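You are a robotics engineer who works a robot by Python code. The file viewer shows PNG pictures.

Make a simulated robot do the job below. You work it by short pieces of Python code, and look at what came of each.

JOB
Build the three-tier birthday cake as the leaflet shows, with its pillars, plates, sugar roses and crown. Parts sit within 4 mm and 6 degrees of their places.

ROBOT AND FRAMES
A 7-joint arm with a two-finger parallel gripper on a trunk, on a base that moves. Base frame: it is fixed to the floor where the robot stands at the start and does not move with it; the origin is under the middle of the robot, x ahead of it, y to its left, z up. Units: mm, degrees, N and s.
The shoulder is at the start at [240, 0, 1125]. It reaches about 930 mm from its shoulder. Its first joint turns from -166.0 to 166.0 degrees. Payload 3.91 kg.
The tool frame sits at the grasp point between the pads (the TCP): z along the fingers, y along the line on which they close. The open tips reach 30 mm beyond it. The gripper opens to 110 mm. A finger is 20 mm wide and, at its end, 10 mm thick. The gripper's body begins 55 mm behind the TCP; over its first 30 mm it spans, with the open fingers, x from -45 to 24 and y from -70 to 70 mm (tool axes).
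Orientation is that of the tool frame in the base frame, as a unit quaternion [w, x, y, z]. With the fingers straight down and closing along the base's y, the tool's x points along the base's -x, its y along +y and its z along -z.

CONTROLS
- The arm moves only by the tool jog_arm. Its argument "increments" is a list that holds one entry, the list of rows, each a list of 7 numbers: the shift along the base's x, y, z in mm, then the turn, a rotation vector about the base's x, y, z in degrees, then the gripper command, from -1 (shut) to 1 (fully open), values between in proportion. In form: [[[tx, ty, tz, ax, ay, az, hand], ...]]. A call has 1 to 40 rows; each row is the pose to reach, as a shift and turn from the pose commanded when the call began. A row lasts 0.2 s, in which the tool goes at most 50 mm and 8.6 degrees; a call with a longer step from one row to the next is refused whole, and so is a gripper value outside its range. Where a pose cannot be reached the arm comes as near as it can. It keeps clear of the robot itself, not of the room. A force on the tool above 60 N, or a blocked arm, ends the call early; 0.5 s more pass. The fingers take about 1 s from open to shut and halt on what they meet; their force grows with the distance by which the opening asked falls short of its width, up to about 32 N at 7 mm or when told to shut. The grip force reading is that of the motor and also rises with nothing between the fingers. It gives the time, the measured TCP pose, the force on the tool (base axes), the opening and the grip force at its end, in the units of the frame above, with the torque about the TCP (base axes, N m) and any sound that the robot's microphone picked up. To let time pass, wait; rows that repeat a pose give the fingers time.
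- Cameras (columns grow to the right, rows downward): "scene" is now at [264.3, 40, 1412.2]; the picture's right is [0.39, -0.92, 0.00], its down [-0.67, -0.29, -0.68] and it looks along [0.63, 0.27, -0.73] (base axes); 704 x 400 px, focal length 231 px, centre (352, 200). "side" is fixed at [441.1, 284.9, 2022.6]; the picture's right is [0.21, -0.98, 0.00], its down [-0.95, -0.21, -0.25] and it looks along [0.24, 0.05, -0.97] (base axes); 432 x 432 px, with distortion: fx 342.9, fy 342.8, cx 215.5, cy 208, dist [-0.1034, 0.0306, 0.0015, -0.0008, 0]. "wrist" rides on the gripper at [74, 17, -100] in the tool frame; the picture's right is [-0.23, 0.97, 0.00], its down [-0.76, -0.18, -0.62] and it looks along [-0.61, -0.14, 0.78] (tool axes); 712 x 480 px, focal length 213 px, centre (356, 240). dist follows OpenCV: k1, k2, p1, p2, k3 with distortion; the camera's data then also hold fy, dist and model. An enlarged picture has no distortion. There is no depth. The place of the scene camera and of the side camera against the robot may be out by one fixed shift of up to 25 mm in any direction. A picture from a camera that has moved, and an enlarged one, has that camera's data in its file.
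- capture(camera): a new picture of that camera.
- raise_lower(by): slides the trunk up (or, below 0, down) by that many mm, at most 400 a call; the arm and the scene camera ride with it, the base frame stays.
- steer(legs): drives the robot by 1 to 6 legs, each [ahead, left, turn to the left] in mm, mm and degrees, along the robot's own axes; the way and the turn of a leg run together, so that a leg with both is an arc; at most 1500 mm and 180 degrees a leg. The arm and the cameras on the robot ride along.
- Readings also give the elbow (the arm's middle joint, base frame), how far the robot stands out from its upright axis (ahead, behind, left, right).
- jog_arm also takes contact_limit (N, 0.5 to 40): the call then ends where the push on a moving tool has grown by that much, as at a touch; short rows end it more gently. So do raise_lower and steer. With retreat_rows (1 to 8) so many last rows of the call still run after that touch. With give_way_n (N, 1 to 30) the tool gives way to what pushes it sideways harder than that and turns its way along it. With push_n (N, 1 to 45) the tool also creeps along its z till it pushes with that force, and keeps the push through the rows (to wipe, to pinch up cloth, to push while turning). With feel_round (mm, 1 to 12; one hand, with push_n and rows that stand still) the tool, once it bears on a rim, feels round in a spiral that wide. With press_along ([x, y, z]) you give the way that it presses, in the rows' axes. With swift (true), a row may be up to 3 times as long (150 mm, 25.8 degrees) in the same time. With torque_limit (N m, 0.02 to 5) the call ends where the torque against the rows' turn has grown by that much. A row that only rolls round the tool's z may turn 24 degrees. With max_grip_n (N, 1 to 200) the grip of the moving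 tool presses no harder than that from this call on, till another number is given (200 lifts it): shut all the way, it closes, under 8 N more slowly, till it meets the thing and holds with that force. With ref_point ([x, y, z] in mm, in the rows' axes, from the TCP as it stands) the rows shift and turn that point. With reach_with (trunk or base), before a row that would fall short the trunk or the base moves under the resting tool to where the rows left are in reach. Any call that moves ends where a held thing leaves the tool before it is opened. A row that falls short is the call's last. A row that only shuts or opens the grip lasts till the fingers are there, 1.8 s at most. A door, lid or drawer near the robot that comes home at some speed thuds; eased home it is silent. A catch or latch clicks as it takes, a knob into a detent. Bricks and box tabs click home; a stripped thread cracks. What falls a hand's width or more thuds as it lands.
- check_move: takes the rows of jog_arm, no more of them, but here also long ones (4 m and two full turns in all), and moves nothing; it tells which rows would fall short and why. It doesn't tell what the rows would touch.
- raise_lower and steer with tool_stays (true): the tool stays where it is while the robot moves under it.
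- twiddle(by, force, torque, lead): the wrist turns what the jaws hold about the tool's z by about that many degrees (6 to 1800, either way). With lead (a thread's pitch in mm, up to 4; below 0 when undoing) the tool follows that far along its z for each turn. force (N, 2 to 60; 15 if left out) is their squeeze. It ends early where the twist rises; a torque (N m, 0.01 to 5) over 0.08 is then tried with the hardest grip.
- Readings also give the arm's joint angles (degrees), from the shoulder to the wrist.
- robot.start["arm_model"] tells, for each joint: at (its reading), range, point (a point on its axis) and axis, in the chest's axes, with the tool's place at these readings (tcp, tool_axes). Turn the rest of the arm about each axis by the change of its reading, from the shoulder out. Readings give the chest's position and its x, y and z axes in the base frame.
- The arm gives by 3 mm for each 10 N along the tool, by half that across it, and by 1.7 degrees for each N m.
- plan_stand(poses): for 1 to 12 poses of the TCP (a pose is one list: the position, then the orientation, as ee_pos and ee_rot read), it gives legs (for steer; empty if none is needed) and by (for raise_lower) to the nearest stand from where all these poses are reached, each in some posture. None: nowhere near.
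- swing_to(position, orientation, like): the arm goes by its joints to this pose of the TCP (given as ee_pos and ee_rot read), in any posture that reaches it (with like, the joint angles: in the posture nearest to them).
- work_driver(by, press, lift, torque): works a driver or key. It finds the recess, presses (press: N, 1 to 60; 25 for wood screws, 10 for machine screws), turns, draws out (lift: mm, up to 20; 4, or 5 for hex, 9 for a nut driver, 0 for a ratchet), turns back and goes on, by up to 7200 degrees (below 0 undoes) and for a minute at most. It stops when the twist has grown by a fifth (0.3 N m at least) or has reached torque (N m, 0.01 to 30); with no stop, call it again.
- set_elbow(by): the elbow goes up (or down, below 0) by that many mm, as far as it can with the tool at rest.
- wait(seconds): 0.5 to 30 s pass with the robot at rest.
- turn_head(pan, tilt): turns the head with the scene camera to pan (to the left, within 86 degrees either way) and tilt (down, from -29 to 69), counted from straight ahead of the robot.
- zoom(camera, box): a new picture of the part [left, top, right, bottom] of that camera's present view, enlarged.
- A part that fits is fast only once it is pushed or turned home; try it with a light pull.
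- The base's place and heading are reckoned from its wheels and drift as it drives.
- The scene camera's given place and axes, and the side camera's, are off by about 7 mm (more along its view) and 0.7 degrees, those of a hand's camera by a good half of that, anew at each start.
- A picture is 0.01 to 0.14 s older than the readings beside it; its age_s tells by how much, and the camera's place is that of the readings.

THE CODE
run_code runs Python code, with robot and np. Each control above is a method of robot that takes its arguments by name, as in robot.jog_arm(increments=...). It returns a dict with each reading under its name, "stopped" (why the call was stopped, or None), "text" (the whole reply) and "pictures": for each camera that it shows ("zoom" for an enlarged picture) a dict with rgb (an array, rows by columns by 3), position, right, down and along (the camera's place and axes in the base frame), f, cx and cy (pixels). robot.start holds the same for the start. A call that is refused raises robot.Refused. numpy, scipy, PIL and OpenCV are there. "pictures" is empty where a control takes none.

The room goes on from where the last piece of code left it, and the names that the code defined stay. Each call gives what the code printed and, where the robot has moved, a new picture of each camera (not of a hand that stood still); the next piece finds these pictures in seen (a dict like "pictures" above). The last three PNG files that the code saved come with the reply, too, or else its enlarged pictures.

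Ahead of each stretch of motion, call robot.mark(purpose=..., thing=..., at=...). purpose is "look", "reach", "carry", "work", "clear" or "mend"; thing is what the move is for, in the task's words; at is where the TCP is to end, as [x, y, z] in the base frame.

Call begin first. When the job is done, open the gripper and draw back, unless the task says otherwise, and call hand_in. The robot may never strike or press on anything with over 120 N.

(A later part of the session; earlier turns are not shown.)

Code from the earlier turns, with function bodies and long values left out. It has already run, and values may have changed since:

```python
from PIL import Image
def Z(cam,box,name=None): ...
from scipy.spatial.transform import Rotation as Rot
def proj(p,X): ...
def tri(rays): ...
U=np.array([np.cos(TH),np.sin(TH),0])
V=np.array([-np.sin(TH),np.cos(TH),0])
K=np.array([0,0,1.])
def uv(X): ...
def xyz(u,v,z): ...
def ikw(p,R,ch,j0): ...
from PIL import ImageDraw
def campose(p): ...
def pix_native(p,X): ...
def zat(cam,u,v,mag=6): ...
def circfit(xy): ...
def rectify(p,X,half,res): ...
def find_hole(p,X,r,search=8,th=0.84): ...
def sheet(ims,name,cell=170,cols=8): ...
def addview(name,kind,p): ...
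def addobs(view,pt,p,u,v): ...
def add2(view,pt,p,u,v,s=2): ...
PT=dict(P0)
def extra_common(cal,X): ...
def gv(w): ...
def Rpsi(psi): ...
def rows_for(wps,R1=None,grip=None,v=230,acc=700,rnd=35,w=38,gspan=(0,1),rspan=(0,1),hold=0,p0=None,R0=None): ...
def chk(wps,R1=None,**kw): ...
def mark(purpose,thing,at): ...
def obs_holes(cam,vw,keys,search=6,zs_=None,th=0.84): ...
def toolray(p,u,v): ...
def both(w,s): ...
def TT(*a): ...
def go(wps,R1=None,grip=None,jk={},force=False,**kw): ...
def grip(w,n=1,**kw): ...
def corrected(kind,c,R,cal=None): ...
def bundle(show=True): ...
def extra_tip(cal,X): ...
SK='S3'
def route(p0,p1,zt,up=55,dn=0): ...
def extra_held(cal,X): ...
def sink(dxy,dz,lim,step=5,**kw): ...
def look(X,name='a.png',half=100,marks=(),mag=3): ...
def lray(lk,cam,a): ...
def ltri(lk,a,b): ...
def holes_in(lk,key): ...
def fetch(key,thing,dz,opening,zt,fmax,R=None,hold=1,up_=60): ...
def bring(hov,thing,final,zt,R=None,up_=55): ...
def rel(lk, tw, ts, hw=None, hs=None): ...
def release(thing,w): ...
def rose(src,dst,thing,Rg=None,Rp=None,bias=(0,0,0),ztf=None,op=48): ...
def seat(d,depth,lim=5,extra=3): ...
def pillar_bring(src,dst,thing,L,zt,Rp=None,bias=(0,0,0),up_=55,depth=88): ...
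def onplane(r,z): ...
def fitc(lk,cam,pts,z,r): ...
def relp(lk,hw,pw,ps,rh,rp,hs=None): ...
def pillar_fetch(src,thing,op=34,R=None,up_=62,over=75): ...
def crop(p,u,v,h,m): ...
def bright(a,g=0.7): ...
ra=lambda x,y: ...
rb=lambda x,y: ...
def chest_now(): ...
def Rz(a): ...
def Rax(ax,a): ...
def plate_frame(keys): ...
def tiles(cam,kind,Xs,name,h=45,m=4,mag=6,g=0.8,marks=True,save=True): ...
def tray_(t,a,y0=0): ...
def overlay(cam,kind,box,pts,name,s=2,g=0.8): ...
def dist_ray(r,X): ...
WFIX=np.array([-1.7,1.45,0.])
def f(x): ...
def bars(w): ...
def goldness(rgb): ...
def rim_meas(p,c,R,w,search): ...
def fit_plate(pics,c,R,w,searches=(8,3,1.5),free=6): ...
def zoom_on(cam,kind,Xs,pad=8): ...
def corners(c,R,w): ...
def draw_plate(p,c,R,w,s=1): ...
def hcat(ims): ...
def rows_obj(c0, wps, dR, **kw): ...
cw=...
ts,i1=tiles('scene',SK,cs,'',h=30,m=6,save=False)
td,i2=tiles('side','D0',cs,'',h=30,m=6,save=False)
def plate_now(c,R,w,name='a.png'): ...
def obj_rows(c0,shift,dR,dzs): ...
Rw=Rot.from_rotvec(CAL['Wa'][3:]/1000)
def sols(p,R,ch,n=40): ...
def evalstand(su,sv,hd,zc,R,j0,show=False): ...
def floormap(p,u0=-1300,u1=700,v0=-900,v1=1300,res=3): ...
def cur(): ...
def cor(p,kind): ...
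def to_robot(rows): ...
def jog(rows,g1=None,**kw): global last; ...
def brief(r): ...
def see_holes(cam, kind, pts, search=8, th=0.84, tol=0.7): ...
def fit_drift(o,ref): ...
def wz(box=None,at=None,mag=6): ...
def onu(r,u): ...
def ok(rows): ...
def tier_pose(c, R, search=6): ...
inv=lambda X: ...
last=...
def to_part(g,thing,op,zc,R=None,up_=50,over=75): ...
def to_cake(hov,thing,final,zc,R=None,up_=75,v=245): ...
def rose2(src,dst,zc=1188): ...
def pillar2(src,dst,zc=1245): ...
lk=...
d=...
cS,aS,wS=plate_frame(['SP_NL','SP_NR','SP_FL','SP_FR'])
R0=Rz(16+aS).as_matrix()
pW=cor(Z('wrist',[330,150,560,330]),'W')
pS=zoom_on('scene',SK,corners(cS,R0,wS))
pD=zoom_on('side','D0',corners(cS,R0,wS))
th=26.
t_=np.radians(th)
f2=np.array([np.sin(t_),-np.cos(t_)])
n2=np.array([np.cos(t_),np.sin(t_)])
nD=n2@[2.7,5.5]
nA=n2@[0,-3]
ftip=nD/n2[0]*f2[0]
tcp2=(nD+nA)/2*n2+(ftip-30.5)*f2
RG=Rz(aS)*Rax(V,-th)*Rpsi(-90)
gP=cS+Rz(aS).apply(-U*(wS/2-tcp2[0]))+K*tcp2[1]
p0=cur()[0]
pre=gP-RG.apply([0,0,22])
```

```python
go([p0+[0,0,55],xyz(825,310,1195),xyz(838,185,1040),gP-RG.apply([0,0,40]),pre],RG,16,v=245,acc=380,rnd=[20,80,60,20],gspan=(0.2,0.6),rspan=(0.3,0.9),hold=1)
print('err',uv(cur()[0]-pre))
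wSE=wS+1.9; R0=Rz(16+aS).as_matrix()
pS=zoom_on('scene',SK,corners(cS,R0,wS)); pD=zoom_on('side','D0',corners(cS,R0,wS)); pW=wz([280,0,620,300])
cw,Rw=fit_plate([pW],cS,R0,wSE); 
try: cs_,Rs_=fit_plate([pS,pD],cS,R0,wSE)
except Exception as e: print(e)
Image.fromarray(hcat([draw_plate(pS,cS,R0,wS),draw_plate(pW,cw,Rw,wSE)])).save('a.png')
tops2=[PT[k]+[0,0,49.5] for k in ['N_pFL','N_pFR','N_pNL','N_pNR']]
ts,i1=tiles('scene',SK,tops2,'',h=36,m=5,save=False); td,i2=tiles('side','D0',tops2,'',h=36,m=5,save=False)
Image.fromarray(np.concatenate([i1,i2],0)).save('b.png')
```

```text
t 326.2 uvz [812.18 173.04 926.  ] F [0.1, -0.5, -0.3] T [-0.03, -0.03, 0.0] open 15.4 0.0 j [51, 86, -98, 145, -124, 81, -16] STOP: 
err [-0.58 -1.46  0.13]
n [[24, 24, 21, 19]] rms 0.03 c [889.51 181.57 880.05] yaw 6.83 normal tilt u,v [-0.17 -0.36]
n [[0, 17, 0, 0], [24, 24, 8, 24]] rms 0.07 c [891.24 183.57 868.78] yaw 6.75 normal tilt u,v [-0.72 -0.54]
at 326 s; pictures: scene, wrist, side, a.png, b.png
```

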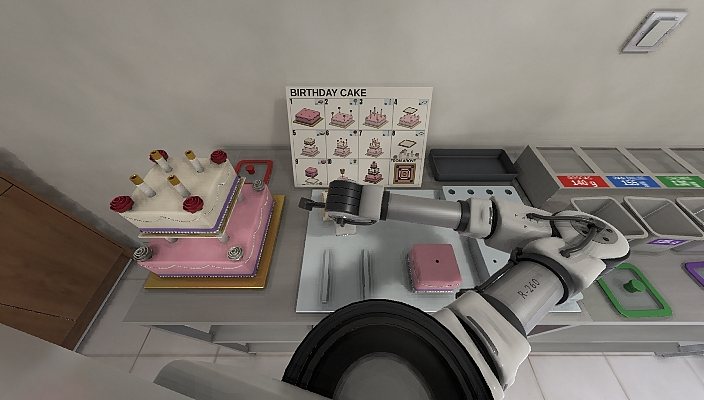

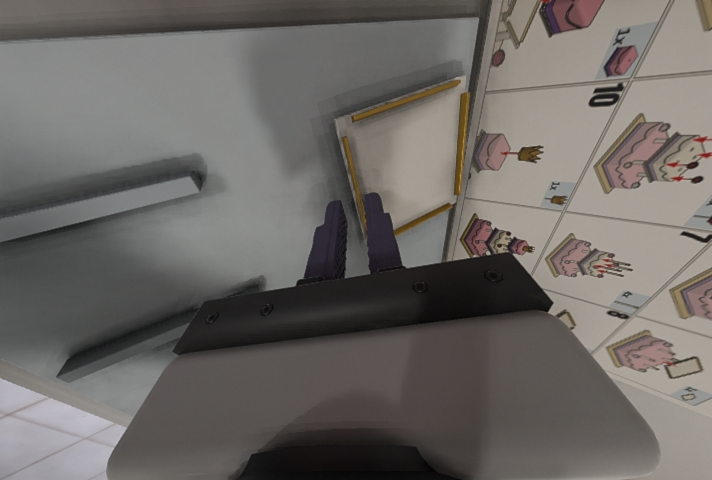

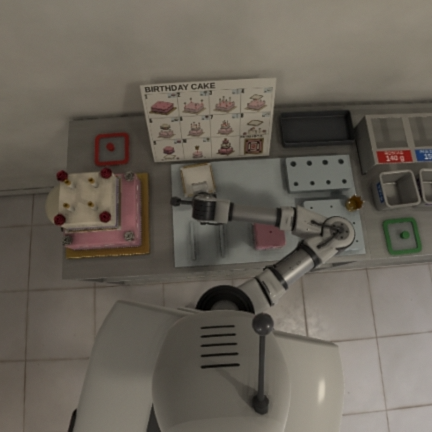

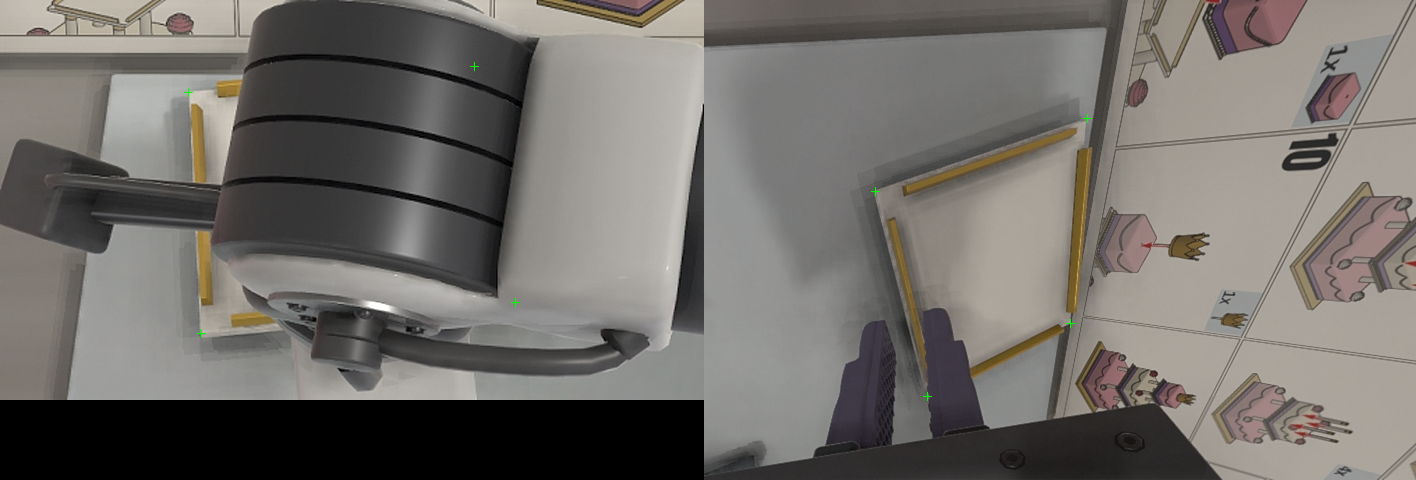

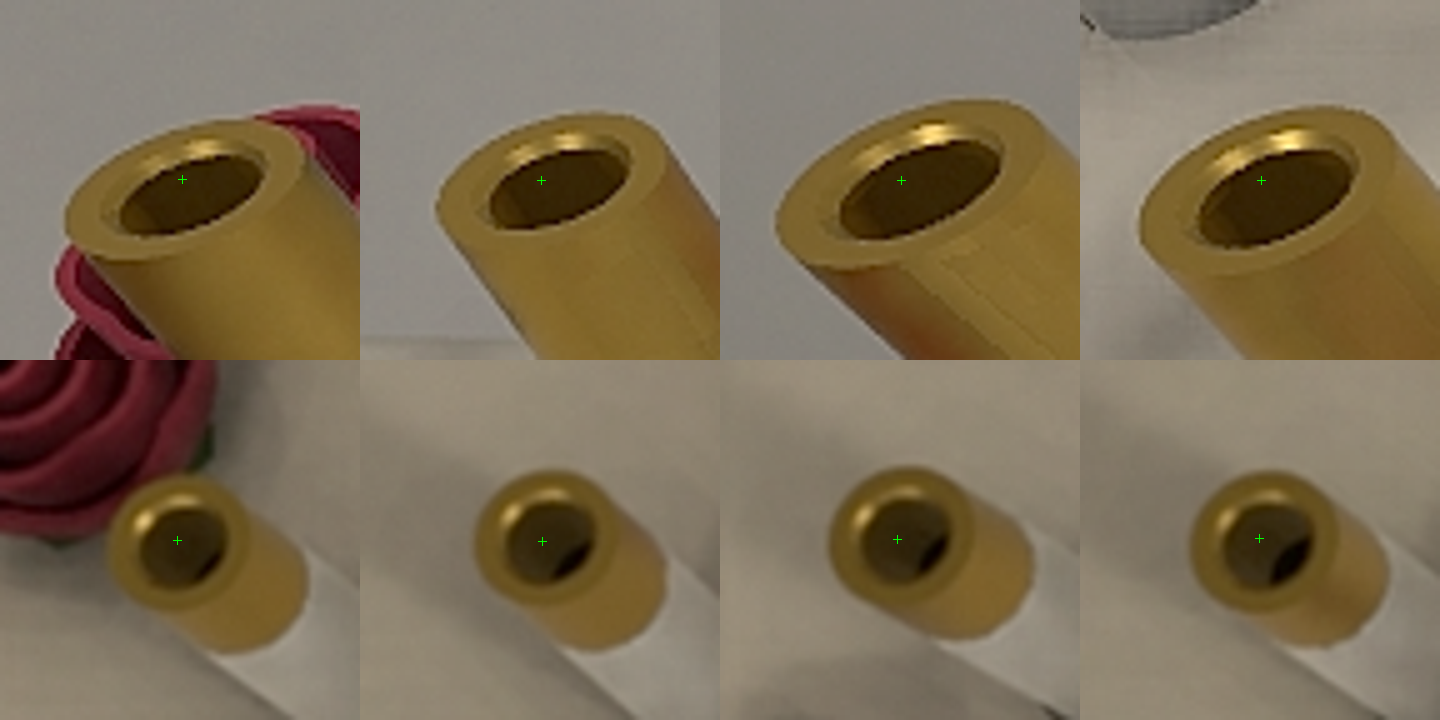

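```python
for k,a,b,t1,t2 in zip(['FL','FR','NL','NR'],[(186,190),(551,177),(912,184),(1268,191)],[(178,543),(547,538),(902,535),(1263,542)],ts,td):
    X,e=tri([tray_(t1,a),tray_(t2,b,360)]); PT['top2'+k]=X; print(k,uv(X-PT['N_p'+k]),np.round(e,2))
top2c,a2,w2=plate_frame(['top2NL','top2NR','top2FL','top2FR']); print('tops',uv(top2c),a2,w2)
wSE=110.3; cd,Rd=fit_plate([pD],cS,R0,wSE,(3,1.5)); cw,Rw=fit_plate([pW],cw,Rw,wSE,(3,1.5))
edge=cw+Rw@[-(wSE-0.9)/2,0,0]; print('edge',uv(edge))
tg=edge+Rz(aS).apply(U*tcp2[0])+K*tcp2[1]; print(uv(tg))
p_t,R_t=cur(); d=tg-p_t; g_=gv(14); az=RG.apply([0,0,1]); lat=d-az*(d@az)
rows=[[float(x) for x in np.r_[lat+(d-lat)*t,0,0,0,g_]] for t in (0.2,0.4,0.6,0.8,1,1)]
if ok(rows):
    jog(rows,contact_limit=4)
    pW=wz([280,0,620,300]); cw,Rw=fit_plate([pW],cw,Rw,wSE,(3,1.5)); edge=cw+Rw@[-(wSE-0.9)/2,0,0]; print('tcp - wanted',uv(cur()[0]-(edge+Rz(aS).apply(U*tcp2[0])+K*tcp2[1])))
    pz=wz(at=(355,205)); Image.fromarray(bright(pz['rgb'],0.7)).save('a.png')
```

```text
FL [ 0.17  0.5  48.46] [0.01 0.01]
FR [ 0.46 -0.37 49.37] [0.02 0.02]
NL [ 0.56  0.13 48.65] [0.15 0.15]
NR [-0.16 -0.05 48.77] [0.01 0.01]
tops [ 784.25  507.9  1138.17] -0.3973053850415061 68.46395575825862
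n [[24, 24, 8, 24]] rms 0.03 c [888.41 183.26 877.06] yaw 6.7 normal tilt u,v [-1.07 -0.31]
n [[24, 24, 21, 19]] rms 0.03 c [888.48 182.14 881.34] yaw 6.82 normal tilt u,v [-0.19 -0.31]
edge [834.17 175.64 881.13]
[823.49 174.36 907.19]
t 327.6 uvz [823.71 174.94 906.6 ] F [-0.4, 0.4, -0.3] T [-0.02, 0.02, 0.01] open 13.3 0.1 j [50, 85, -101, 142, -127, 79, -16] STOP: 
n [[24, 24, 22, 19]] rms 0.03 c [889.21 181.17 882.25] yaw 6.72 normal tilt u,v [-0.08 -0.17]
tcp - wanted [-0.5   1.45 -1.62]
at 328 s; pictures: scene, wrist, side, a.png
```

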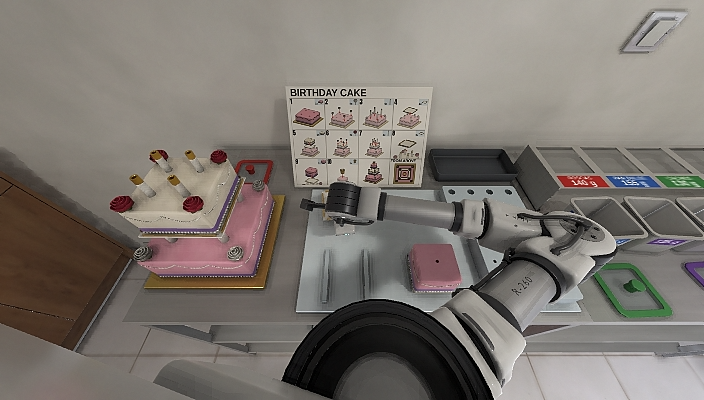

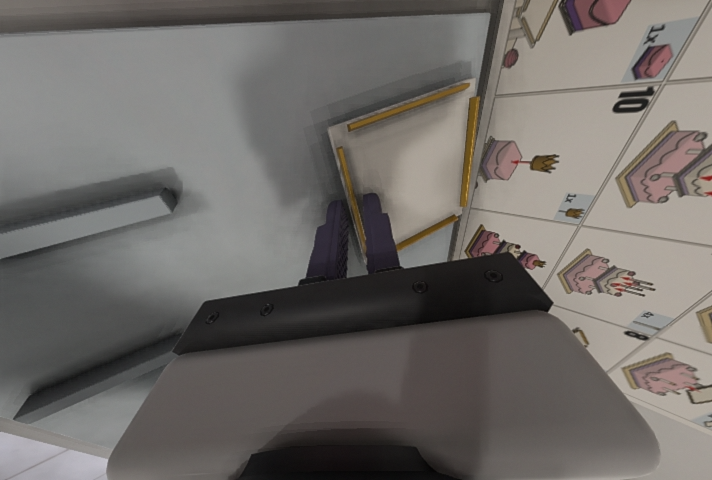

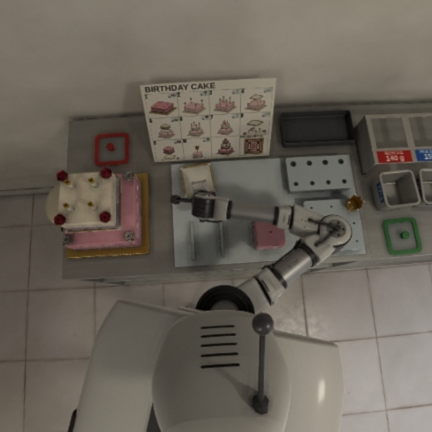

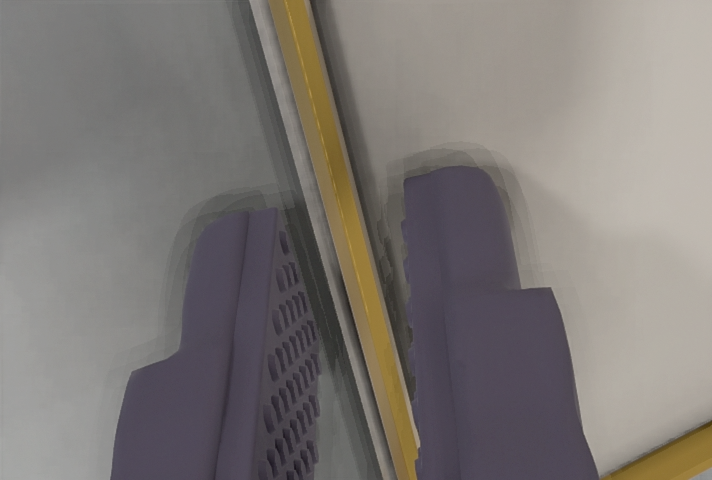

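```python
grip(0,max_grip_n=200)
mark('carry','small plate',top2c+Rz(-aS).apply(gP-cS)+[0,0,4])
go([cur()[0]+[0,0,30]+U*3],None,v=70,acc=200,hold=2)
c0=cw+[0,0,33]+U*3; R0=Rot.from_rotvec(-V*np.radians(2)).as_matrix()@Rw
pW=wz([280,0,620,300]); cw,Rw=fit_plate([pW],c0,R0,wSE); pD=zoom_on('side','D0',corners(cw,Rw,wSE))
Image.fromarray(hcat([draw_plate(pD,cw,Rw,wSE),draw_plate(pW,cw,Rw,wSE)])).save('a.png')
```

```text
t 328.5 uvz [823.71 174.94 906.2 ] F [0.3, 0.3, 0.3] T [-0.02, 0.03, -0.02] open 4.2 31.3 j [50, 85, -101, 142, -127, 79, -16] STOP: 
    ['mean force: [0.0, -0.27, 0.01]']
t 329.8 uvz [826.55 175.09 936.  ] F [-0.1, -0.5, -1.3] T [-0.01, 0.05, -0.01] open 4.2 32.0 j [50, 87, -96, 143, -121, 81, -17] STOP: 
    ['mean force: [0.52, 0.15, -0.68]']
n [[24, 24, 10, 22]] rms 0.04 c [893.42 182.66 917.67] yaw 7.28 normal tilt u,v [-9.43 -1.1 ]
at 330 s; pictures: scene, wrist, side, a.png
```

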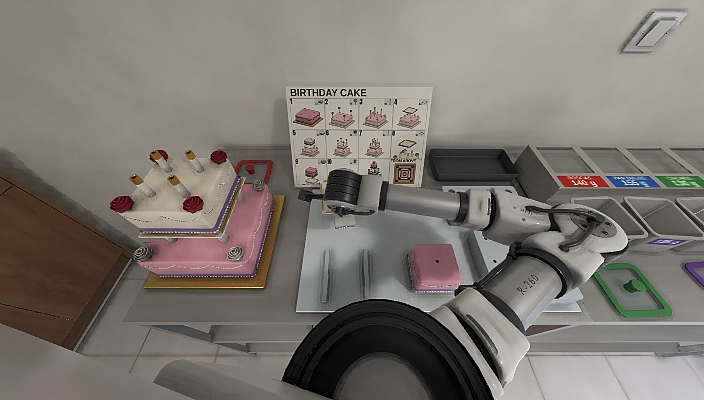

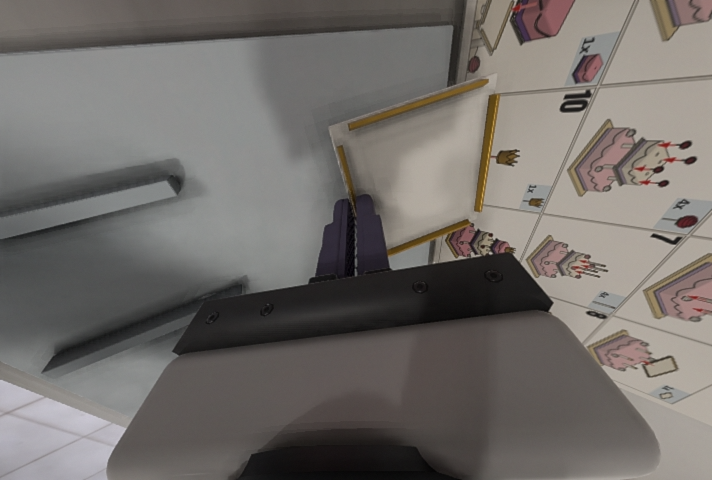

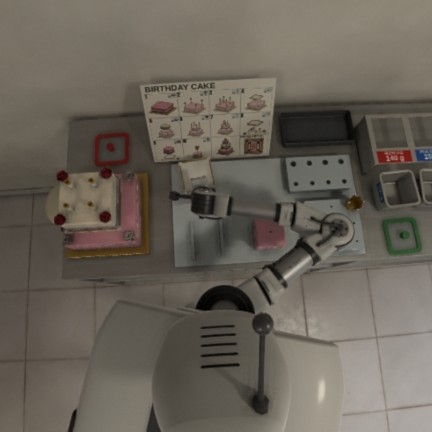

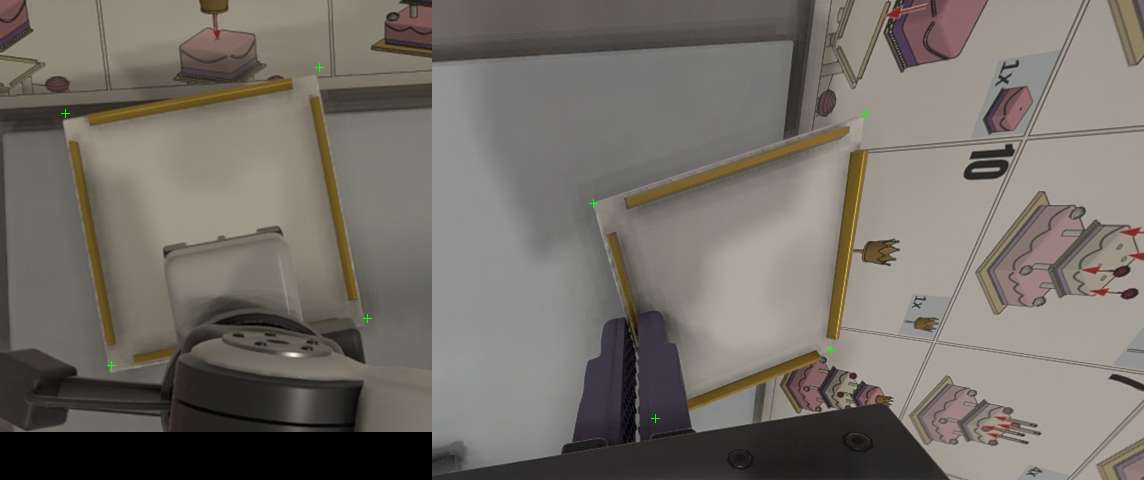

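```python
import inspect
print(cur()[0], uv(cur()[0]), last['ee_pos'])
pW=wz([0,0,712,480])
print(pW['rgb'].shape)
q_=proj(pW,corners(cw,Rw,wSE)); print(q_)
pW=zoom_on('wrist','W',corners(cw,Rw,wSE),pad=14); pW['position']=pW['position']+cur()[1].apply(WFIX)
pS=zoom_on('scene',SK,corners(cw,Rw,wSE)); pD=zoom_on('side','D0',corners(cw,Rw,wSE))
c1,R1_=fit_plate([pW],cw,Rw,wSE,(4,2,1.5))
c2,R2_=fit_plate([pW,pD],c1,R1_,wSE,(4,2,1.5))
c3,R3_=fit_plate([pW,pD,pS],c1,R1_,wSE,(4,2,1.5))
Image.fromarray(draw_plate(pW,c1,R1_,wSE)).save('a.png')
Image.fromarray(hcat([draw_plate(pS,c1,R1_,wSE),draw_plate(pD,c1,R1_,wSE)])).save('b.png')
```

```text
[746.27 396.13 936.  ] [826.55 175.09 936.  ] [746.3, 386.0, 936.0]
(480, 712, 3)
[[498.52  71.64]
 [477.31 218.93]
 [367.17 261.86]
 [328.55 127.23]]
n [[24, 24, 11, 21]] rms 0.04 c [893.35 182.73 917.8 ] yaw 7.28 normal tilt u,v [-9.3  -1.17]
n [[24, 24, 9, 21], [24, 24, 4, 24]] rms 0.12 c [889.49 183.62 920.87] yaw 7.46 normal tilt u,v [-8.98 -3.65]
n [[24, 24, 5, 21], [24, 24, 4, 24], [3, 18, 0, 0]] rms 0.11 c [889.54 183.59 920.73] yaw 7.47 normal tilt u,v [-9.06 -3.54]
at 330 s; pictures: a.png, b.png
```

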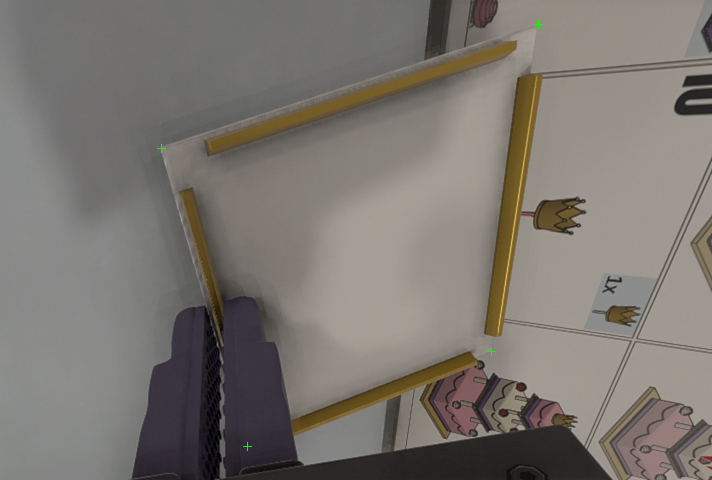

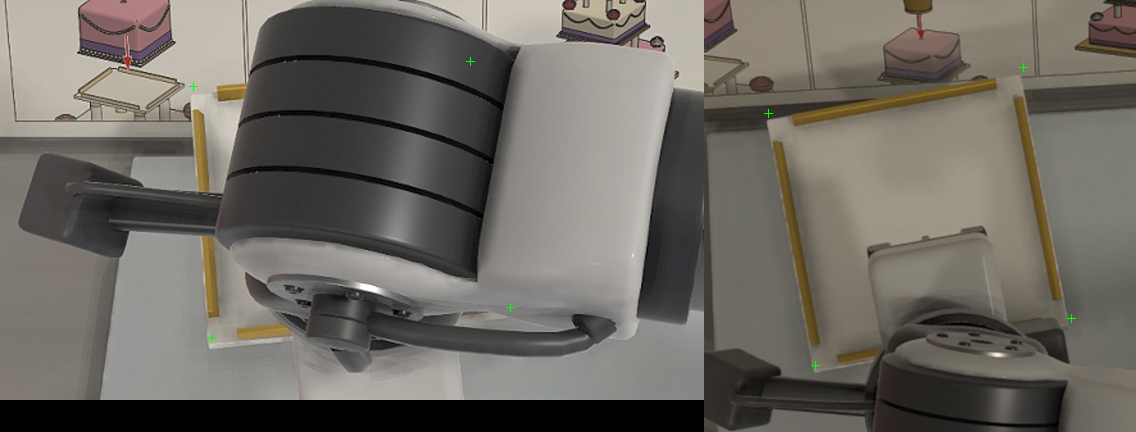

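```python
cw2=(c1+c2)/2; Rw2=Rot.from_matrix([R1_,R1_,R2_]).mean().as_matrix()
print(np.round(Rw2,3))
Rg=Rz(16-0.4)
dR=Rg*Rot.from_matrix(Rw2).inv(); print(np.degrees(dR.as_rotvec()))
hov=top2c+K*26
print(uv(hov))
wps=[xyz(890,192,1010),xyz(850,320,1190),xyz(*uv(hov)[:2],1185),hov]
rows=rows_obj(cw2,wps,dR,v=170,acc=350,rnd=[50,60,18],rspan=(0.1,0.8))
print(len(rows),ok(rows))
p,R=cur()
for r in rows[::2]: print(uv(p+np.array(r[:3])))
Image.new('RGB',(8,8)).save('a.png')
```

```text
[[ 0.91 -0.4  -0.14]
 [ 0.39  0.92 -0.08]
 [ 0.16  0.01  0.99]]
[-3.9   8.61 -7.79]
[ 784.25  507.9  1164.17]
18 True
[826.44 175.75 942.81]
[825.38 181.86 995.18]
[ 818.77  207.37 1058.39]
[ 807.52  246.59 1113.93]
[ 796.17  286.35 1169.03]
[ 779.97  339.1  1208.19]
[ 759.07  403.1  1214.31]
[ 737.4   466.39 1213.26]
[ 722.59  508.71 1198.12]
at 330 s; pictures: scene, wrist, side, a.png
```

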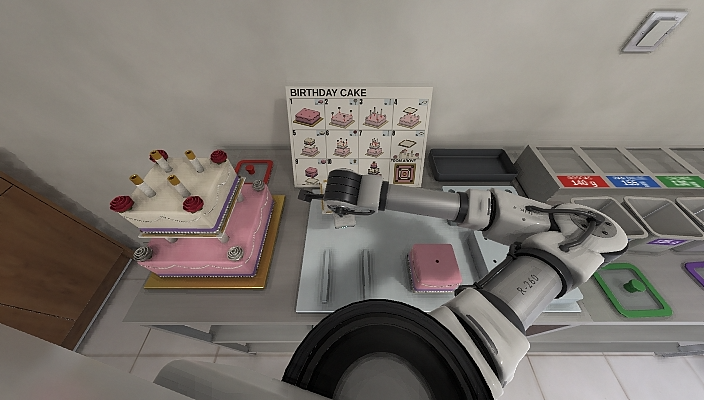

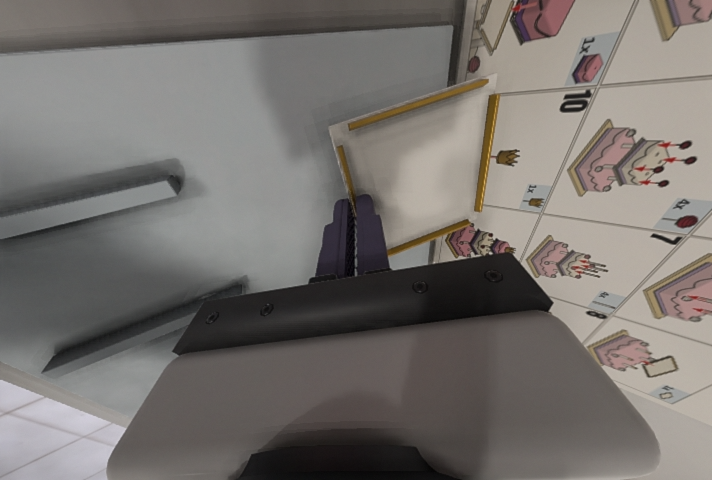

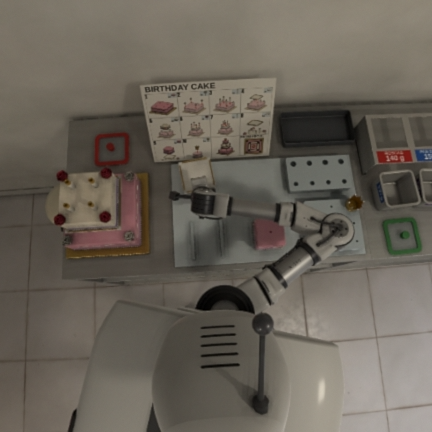

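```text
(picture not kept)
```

```python
mark('carry','small plate',p+np.array(rows[-1][:3]))
r=jog(rows)
c=hov.copy(); Rp=Rg.as_matrix()
print(uv(cur()[0]), last.get('joints'))
cS,RS=plate_now(c,Rp,wSE)
pW=zoom_on('wrist','W',corners(c,Rp,wSE),pad=24); pW['position']=pW['position']+cur()[1].apply(WFIX)
cW,RW=fit_plate([pW],c,Rp,wSE,(6,3,1.5))
Image.fromarray(draw_plate(pW,cW,RW,wSE)).save('b.png')
```

```text
t 333.9 uvz [ 722.57  508.48 1192.2 ] F [-0.3, 0.1, -0.6] T [-0.01, 0.07, 0.01] open 4.2 32.0 j [-17, 116, -74, 104, -77, 105, 19] STOP: 
[ 722.57  508.48 1192.2 ] None
n [[24, 12, 10, 24]] rms 0.02 c [ 780.5   505.98 1163.95] yaw -0.57 normal tilt u,v [-0.15  0.89]
n [[24, 12, 10, 24], [24, 9, 9, 2]] rms 0.07 c [ 783.25  508.93 1161.59] yaw -0.64 normal tilt u,v [-0.46  0.61]
n [[24, 24, 10, 22]] rms 0.03 c [ 784.44  506.32 1161.84] yaw -0.55 normal tilt u,v [-0.21  0.74]
at 334 s; pictures: scene, wrist, side, a.png, b.png
```

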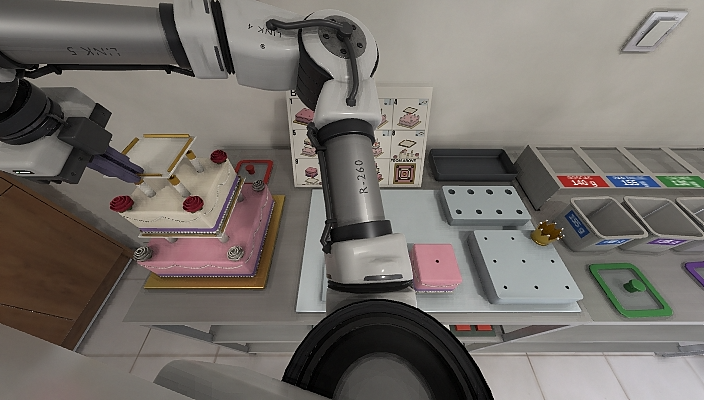

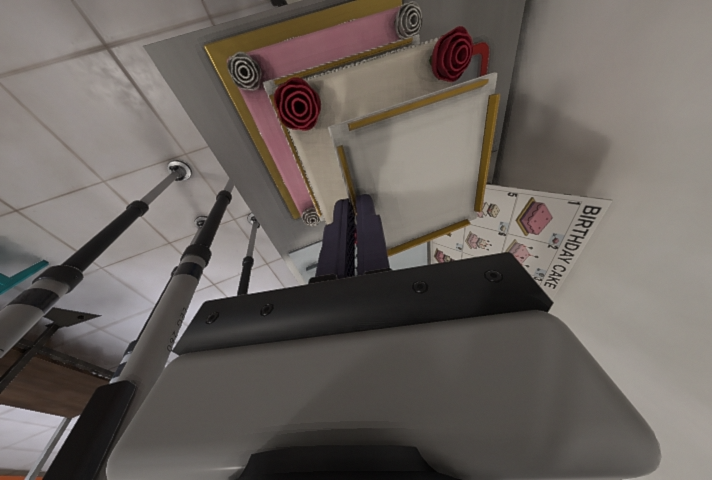

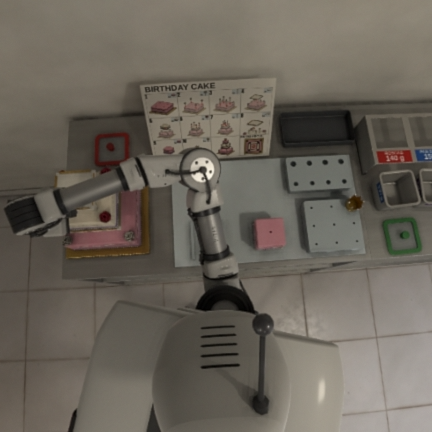

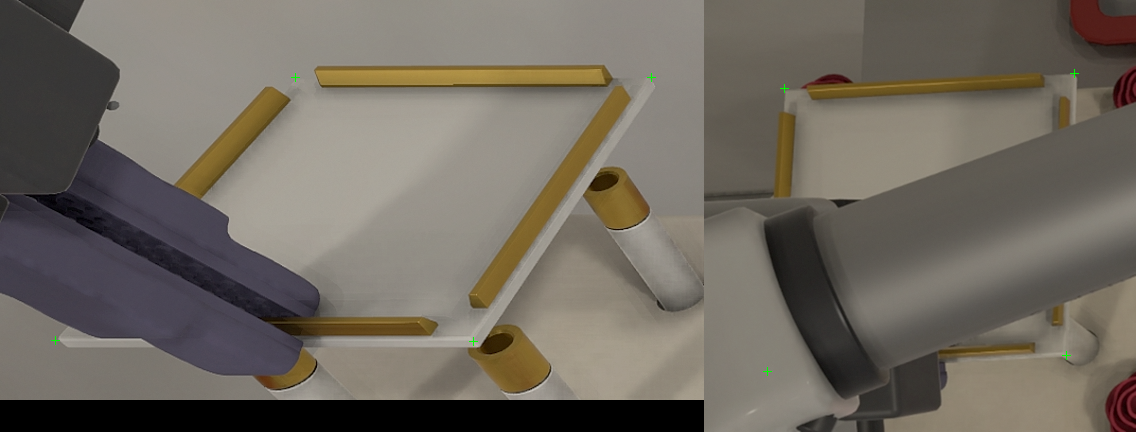

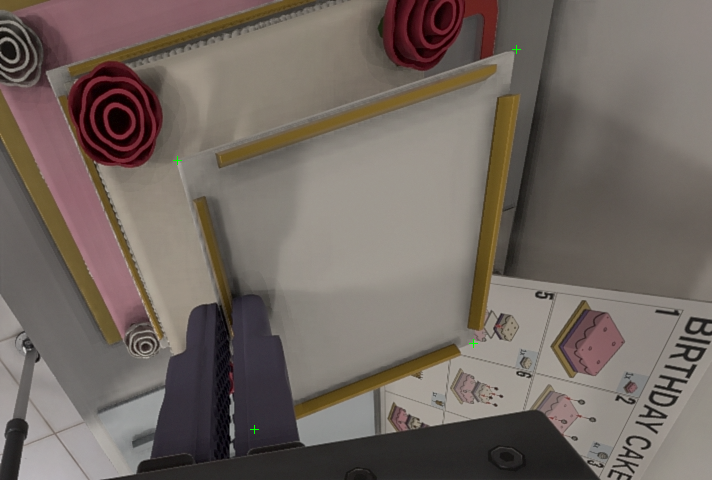

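```python
pS=zoom_on('scene',SK,list(corners(c,Rp,wSE))+[PT['top2FR'],PT['top2NR'],PT['top2NL']]); pD=zoom_on('side','D0',corners(c,Rp,wSE))
a,Ra=fit_plate([pS],cS,RS,wSE,(3,1.5)); b,Rb=fit_plate([pD],cS,RS,wSE,(3,1.5))
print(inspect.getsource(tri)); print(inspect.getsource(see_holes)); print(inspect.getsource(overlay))
print(uv(tri([(pS,proj(pS,a[None])[0]),(pD,proj(pD,b[None])[0])])[0]) if True else '')
```

```text
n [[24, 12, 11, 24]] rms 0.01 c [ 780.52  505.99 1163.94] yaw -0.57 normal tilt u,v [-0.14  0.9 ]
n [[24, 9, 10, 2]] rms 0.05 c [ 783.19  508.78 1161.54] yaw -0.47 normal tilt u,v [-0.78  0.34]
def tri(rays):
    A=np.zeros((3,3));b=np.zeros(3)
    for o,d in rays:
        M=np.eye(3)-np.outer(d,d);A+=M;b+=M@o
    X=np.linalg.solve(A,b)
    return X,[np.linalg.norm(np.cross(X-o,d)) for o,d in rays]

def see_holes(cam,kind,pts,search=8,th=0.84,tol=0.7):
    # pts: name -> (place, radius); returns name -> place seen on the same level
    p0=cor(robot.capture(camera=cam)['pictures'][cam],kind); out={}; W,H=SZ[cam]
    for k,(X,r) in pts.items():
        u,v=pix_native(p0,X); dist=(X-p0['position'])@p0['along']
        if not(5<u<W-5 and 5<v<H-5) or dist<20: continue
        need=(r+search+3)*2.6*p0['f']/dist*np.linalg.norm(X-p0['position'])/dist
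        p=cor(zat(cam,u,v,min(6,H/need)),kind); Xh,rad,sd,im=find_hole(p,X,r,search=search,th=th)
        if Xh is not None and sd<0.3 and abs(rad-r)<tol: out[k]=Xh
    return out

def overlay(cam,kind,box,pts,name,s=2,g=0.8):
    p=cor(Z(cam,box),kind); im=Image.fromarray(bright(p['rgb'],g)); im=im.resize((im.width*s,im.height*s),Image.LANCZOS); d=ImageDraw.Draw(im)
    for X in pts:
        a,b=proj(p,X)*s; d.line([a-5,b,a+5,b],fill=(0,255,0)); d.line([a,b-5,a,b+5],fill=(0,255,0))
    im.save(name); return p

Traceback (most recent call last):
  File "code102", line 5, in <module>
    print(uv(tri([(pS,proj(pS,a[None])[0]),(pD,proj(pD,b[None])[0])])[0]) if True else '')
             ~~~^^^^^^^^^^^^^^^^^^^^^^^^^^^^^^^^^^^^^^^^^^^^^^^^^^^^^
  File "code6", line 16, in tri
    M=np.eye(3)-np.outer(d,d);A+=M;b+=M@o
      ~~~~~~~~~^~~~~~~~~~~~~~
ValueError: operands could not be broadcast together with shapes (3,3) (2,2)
at 334 s; pictures: 854_zoom.png, 856_zoom.png
```

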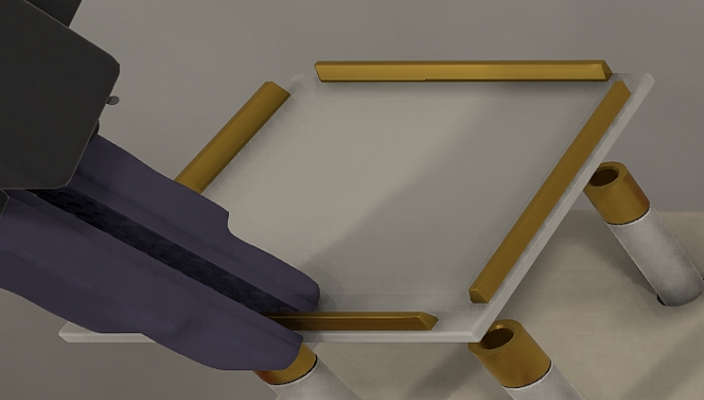

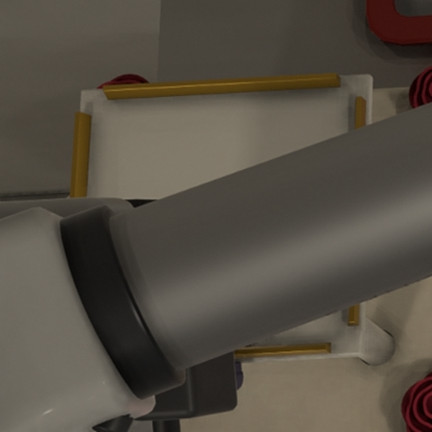

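```python
un=lambda x:x/np.linalg.norm(x)
X,res=tri([(pS['position'],un(a-pS['position'])),(pD['position'],un(b-pD['position']))]); print(uv(X),res)
im=Image.fromarray(bright(pS['rgb'],0.8)).resize((pS['rgb'].shape[1]*2,pS['rgb'].shape[0]*2),Image.LANCZOS); d=ImageDraw.Draw(im)
for k in ['FR','NR','NL']:
    P=PT['top2'+k]; th=np.linspace(0,2*np.pi,24)
    q=proj(pS,np.array([P+4.2*(U*np.cos(t)+V*np.sin(t)) for t in th]))*2
    for x,y in q: d.point((x,y),fill=(0,255,0))
    x,y=proj(pS,P[None])[0]*2; d.line([x-3,y,x+3,y],fill=(0,255,0)); d.line([x,y-3,x,y+3],fill=(0,255,0))
im.save('a.png')
```

```text
[ 783.07  508.74 1161.75] [np.float64(0.06703686415698366), np.float64(0.0670368641569656)]
at 334 s; pictures: a.png
```

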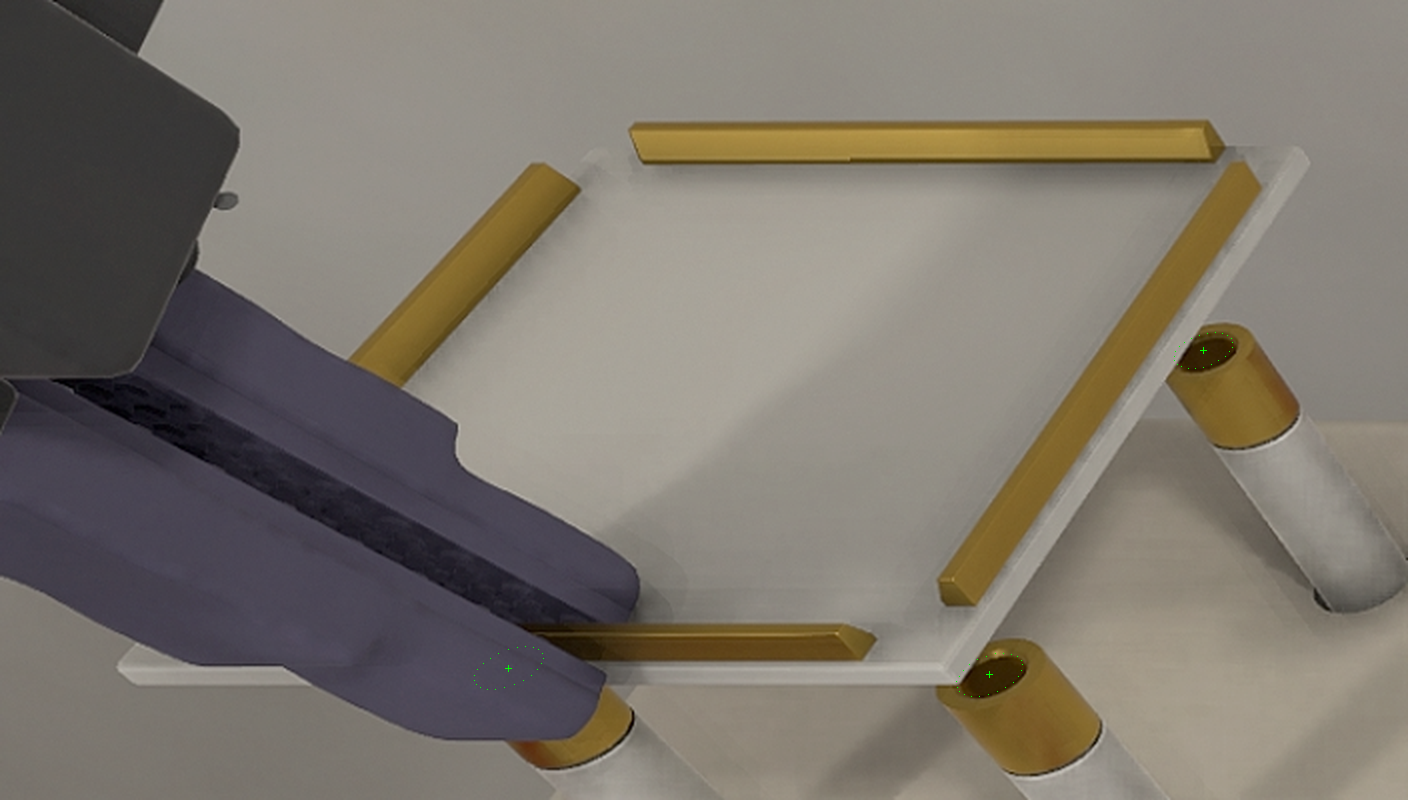

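```python
c0=X.copy(); Rm=Rot.from_matrix([RS,RW,Ra]).mean()
dR=Rg*Rm.inv(); print(np.degrees(dR.as_rotvec()))
sh=top2c-c0; sh[2]=0; print(uv(sh))
rows=obj_rows(c0,sh,dR,[3,7,10,13,16,19,21.5])
print(ok(rows))
p,R=cur(); mark('carry','small plate',p+np.array(rows[-1][:3]))
r=jog(rows,contact_limit=3)
cN,RN=plate_now(top2c+K*5,Rg.as_matrix(),wSE)
```

```text
[0.65 0.47 0.19]
[ 1.18 -0.84  0.  ]
True
t 336.1 uvz [ 723.78  509.08 1171.4 ] F [0.9, 0.6, -0.5] T [0.05, 0.05, 0.0] open 4.2 32.2 j [-16, 114, -75, 106, -78, 103, 20] STOP: stopped in row 7: the force on the tool changed by as much a
n [[24, 12, 10, 24]] rms 0.02 c [ 782.31  505.37 1144.85] yaw -0.33 normal tilt u,v [-0.33  0.07]
n [[24, 12, 11, 24], [24, 9, 9, 4]] rms 0.07 c [ 785.15  508.37 1142.27] yaw -0.37 normal tilt u,v [-0.67 -0.25]
at 336 s; pictures: scene, wrist, side, a.png
```

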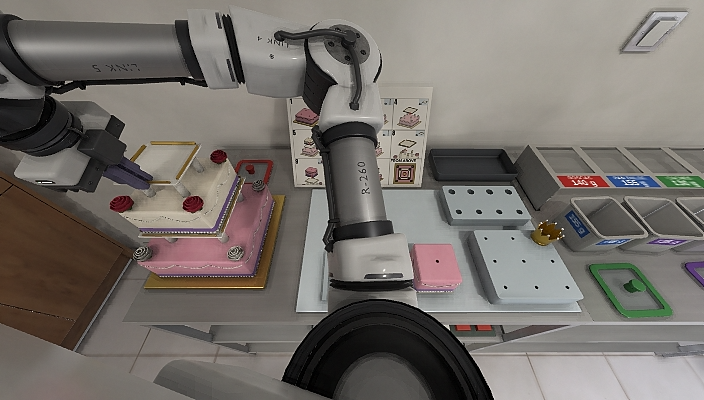

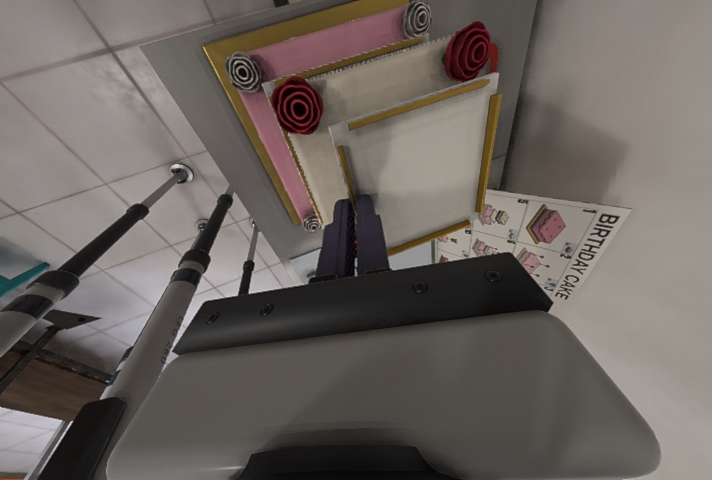

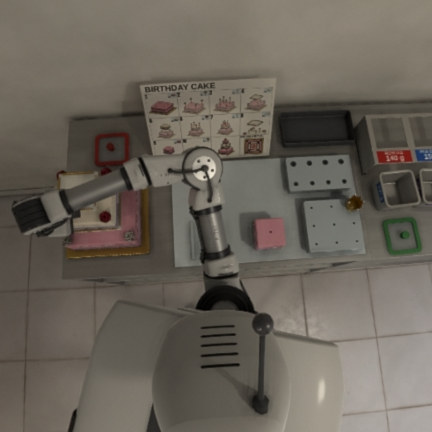

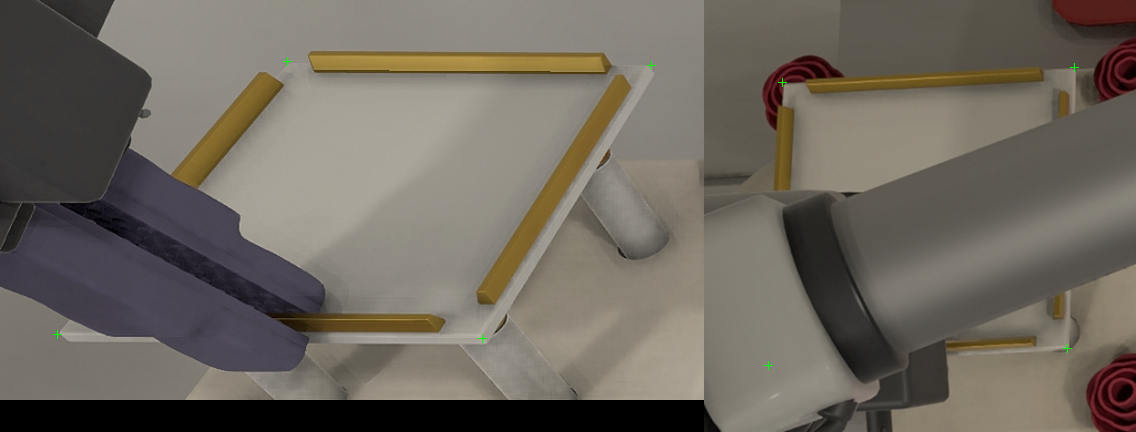

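```python
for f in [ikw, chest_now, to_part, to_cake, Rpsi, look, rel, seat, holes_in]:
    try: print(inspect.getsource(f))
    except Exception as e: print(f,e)
print(last['text'])
print({k:uv(v) for k,v in PT.items() if k.startswith('T') or 'crown' in k})
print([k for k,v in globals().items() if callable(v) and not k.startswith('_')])
pS=zoom_on('scene',SK,[xyz(673.5+a,-43+b,z) for a in(-50,50) for b in (-50,50) for z in (875,952)])
pD=zoom_on('side','D0',[xyz(673.5+a,-43+b,z) for a in(-50,50) for b in (-50,50) for z in (875,952)])
Image.fromarray(hcat([pS['rgb'],pD['rgb']])).save('a.png')
```

```text
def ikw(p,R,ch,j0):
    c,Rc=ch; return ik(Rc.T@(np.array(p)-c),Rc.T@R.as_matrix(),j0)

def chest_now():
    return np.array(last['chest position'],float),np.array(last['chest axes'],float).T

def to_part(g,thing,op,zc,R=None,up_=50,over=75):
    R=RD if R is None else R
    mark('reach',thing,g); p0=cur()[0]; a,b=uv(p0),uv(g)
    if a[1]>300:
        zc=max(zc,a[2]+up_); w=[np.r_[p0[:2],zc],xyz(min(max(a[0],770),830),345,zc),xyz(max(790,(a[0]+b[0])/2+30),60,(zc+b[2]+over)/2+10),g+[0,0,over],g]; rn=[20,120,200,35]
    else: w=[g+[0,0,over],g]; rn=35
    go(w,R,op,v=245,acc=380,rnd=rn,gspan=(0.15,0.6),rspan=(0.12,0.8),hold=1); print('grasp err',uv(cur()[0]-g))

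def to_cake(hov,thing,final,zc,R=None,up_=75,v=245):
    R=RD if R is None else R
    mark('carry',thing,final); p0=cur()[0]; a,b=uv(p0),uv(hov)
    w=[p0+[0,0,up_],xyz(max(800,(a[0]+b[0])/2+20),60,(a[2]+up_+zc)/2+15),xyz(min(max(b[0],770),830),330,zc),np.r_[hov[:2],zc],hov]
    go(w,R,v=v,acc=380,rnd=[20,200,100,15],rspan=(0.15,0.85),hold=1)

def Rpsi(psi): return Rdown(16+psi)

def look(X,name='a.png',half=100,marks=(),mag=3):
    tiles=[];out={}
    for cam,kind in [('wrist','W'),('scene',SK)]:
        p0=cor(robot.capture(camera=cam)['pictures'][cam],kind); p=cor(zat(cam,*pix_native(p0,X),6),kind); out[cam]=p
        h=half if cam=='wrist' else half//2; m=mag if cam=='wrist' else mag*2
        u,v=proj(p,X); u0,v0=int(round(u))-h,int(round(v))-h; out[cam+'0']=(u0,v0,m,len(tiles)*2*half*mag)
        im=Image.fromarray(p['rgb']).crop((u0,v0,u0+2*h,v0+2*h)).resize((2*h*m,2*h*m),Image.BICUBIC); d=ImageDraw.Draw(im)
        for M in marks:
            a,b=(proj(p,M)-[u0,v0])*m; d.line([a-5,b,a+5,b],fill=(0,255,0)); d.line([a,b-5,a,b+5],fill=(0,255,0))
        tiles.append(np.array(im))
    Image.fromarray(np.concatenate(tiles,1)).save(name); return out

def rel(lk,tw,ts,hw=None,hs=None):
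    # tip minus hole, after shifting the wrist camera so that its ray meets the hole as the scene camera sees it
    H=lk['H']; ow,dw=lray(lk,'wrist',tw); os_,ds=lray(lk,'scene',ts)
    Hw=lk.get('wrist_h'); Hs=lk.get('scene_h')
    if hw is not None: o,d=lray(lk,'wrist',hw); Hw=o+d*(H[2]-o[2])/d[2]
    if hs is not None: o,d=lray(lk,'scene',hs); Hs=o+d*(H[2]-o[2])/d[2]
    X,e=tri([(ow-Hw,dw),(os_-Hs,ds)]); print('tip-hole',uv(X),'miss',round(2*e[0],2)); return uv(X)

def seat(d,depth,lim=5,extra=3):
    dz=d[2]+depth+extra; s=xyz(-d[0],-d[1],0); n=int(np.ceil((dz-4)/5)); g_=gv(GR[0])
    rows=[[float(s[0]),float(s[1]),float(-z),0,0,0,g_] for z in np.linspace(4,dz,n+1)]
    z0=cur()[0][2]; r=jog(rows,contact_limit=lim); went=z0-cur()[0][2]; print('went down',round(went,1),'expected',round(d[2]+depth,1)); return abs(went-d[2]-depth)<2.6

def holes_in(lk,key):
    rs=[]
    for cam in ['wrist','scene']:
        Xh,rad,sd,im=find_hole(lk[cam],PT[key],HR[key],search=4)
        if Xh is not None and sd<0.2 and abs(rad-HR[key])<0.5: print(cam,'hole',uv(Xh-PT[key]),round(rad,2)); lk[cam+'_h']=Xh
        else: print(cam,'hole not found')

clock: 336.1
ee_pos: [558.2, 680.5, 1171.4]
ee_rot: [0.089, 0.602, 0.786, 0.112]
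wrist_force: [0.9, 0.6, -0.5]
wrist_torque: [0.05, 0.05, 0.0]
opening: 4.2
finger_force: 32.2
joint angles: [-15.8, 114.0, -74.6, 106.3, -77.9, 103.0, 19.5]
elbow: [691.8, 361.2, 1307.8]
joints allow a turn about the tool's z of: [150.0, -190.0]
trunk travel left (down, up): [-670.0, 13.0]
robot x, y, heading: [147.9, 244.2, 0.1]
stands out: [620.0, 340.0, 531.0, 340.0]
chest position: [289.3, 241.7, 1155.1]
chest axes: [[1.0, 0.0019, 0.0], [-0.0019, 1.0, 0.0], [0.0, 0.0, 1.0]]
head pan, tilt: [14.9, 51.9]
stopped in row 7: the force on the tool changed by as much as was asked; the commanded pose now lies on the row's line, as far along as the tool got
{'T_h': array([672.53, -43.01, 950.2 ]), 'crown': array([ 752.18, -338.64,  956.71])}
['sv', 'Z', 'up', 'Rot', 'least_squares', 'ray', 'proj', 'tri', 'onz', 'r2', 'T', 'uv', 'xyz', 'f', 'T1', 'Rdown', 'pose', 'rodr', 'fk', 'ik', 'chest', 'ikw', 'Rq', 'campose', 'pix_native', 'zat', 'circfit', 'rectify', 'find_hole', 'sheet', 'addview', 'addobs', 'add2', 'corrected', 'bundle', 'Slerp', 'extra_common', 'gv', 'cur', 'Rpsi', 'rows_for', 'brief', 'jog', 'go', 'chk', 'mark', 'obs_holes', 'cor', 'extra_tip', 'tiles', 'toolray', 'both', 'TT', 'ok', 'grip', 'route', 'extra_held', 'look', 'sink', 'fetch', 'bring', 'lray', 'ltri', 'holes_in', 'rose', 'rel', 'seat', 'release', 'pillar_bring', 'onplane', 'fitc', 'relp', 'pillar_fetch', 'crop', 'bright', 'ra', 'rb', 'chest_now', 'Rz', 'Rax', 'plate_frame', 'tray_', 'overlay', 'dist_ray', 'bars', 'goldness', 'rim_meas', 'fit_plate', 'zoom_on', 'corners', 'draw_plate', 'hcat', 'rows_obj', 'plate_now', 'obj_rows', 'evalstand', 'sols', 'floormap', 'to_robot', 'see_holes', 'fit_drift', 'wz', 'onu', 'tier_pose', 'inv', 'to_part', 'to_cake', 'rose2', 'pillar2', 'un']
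at 336 s; pictures: a.png
```

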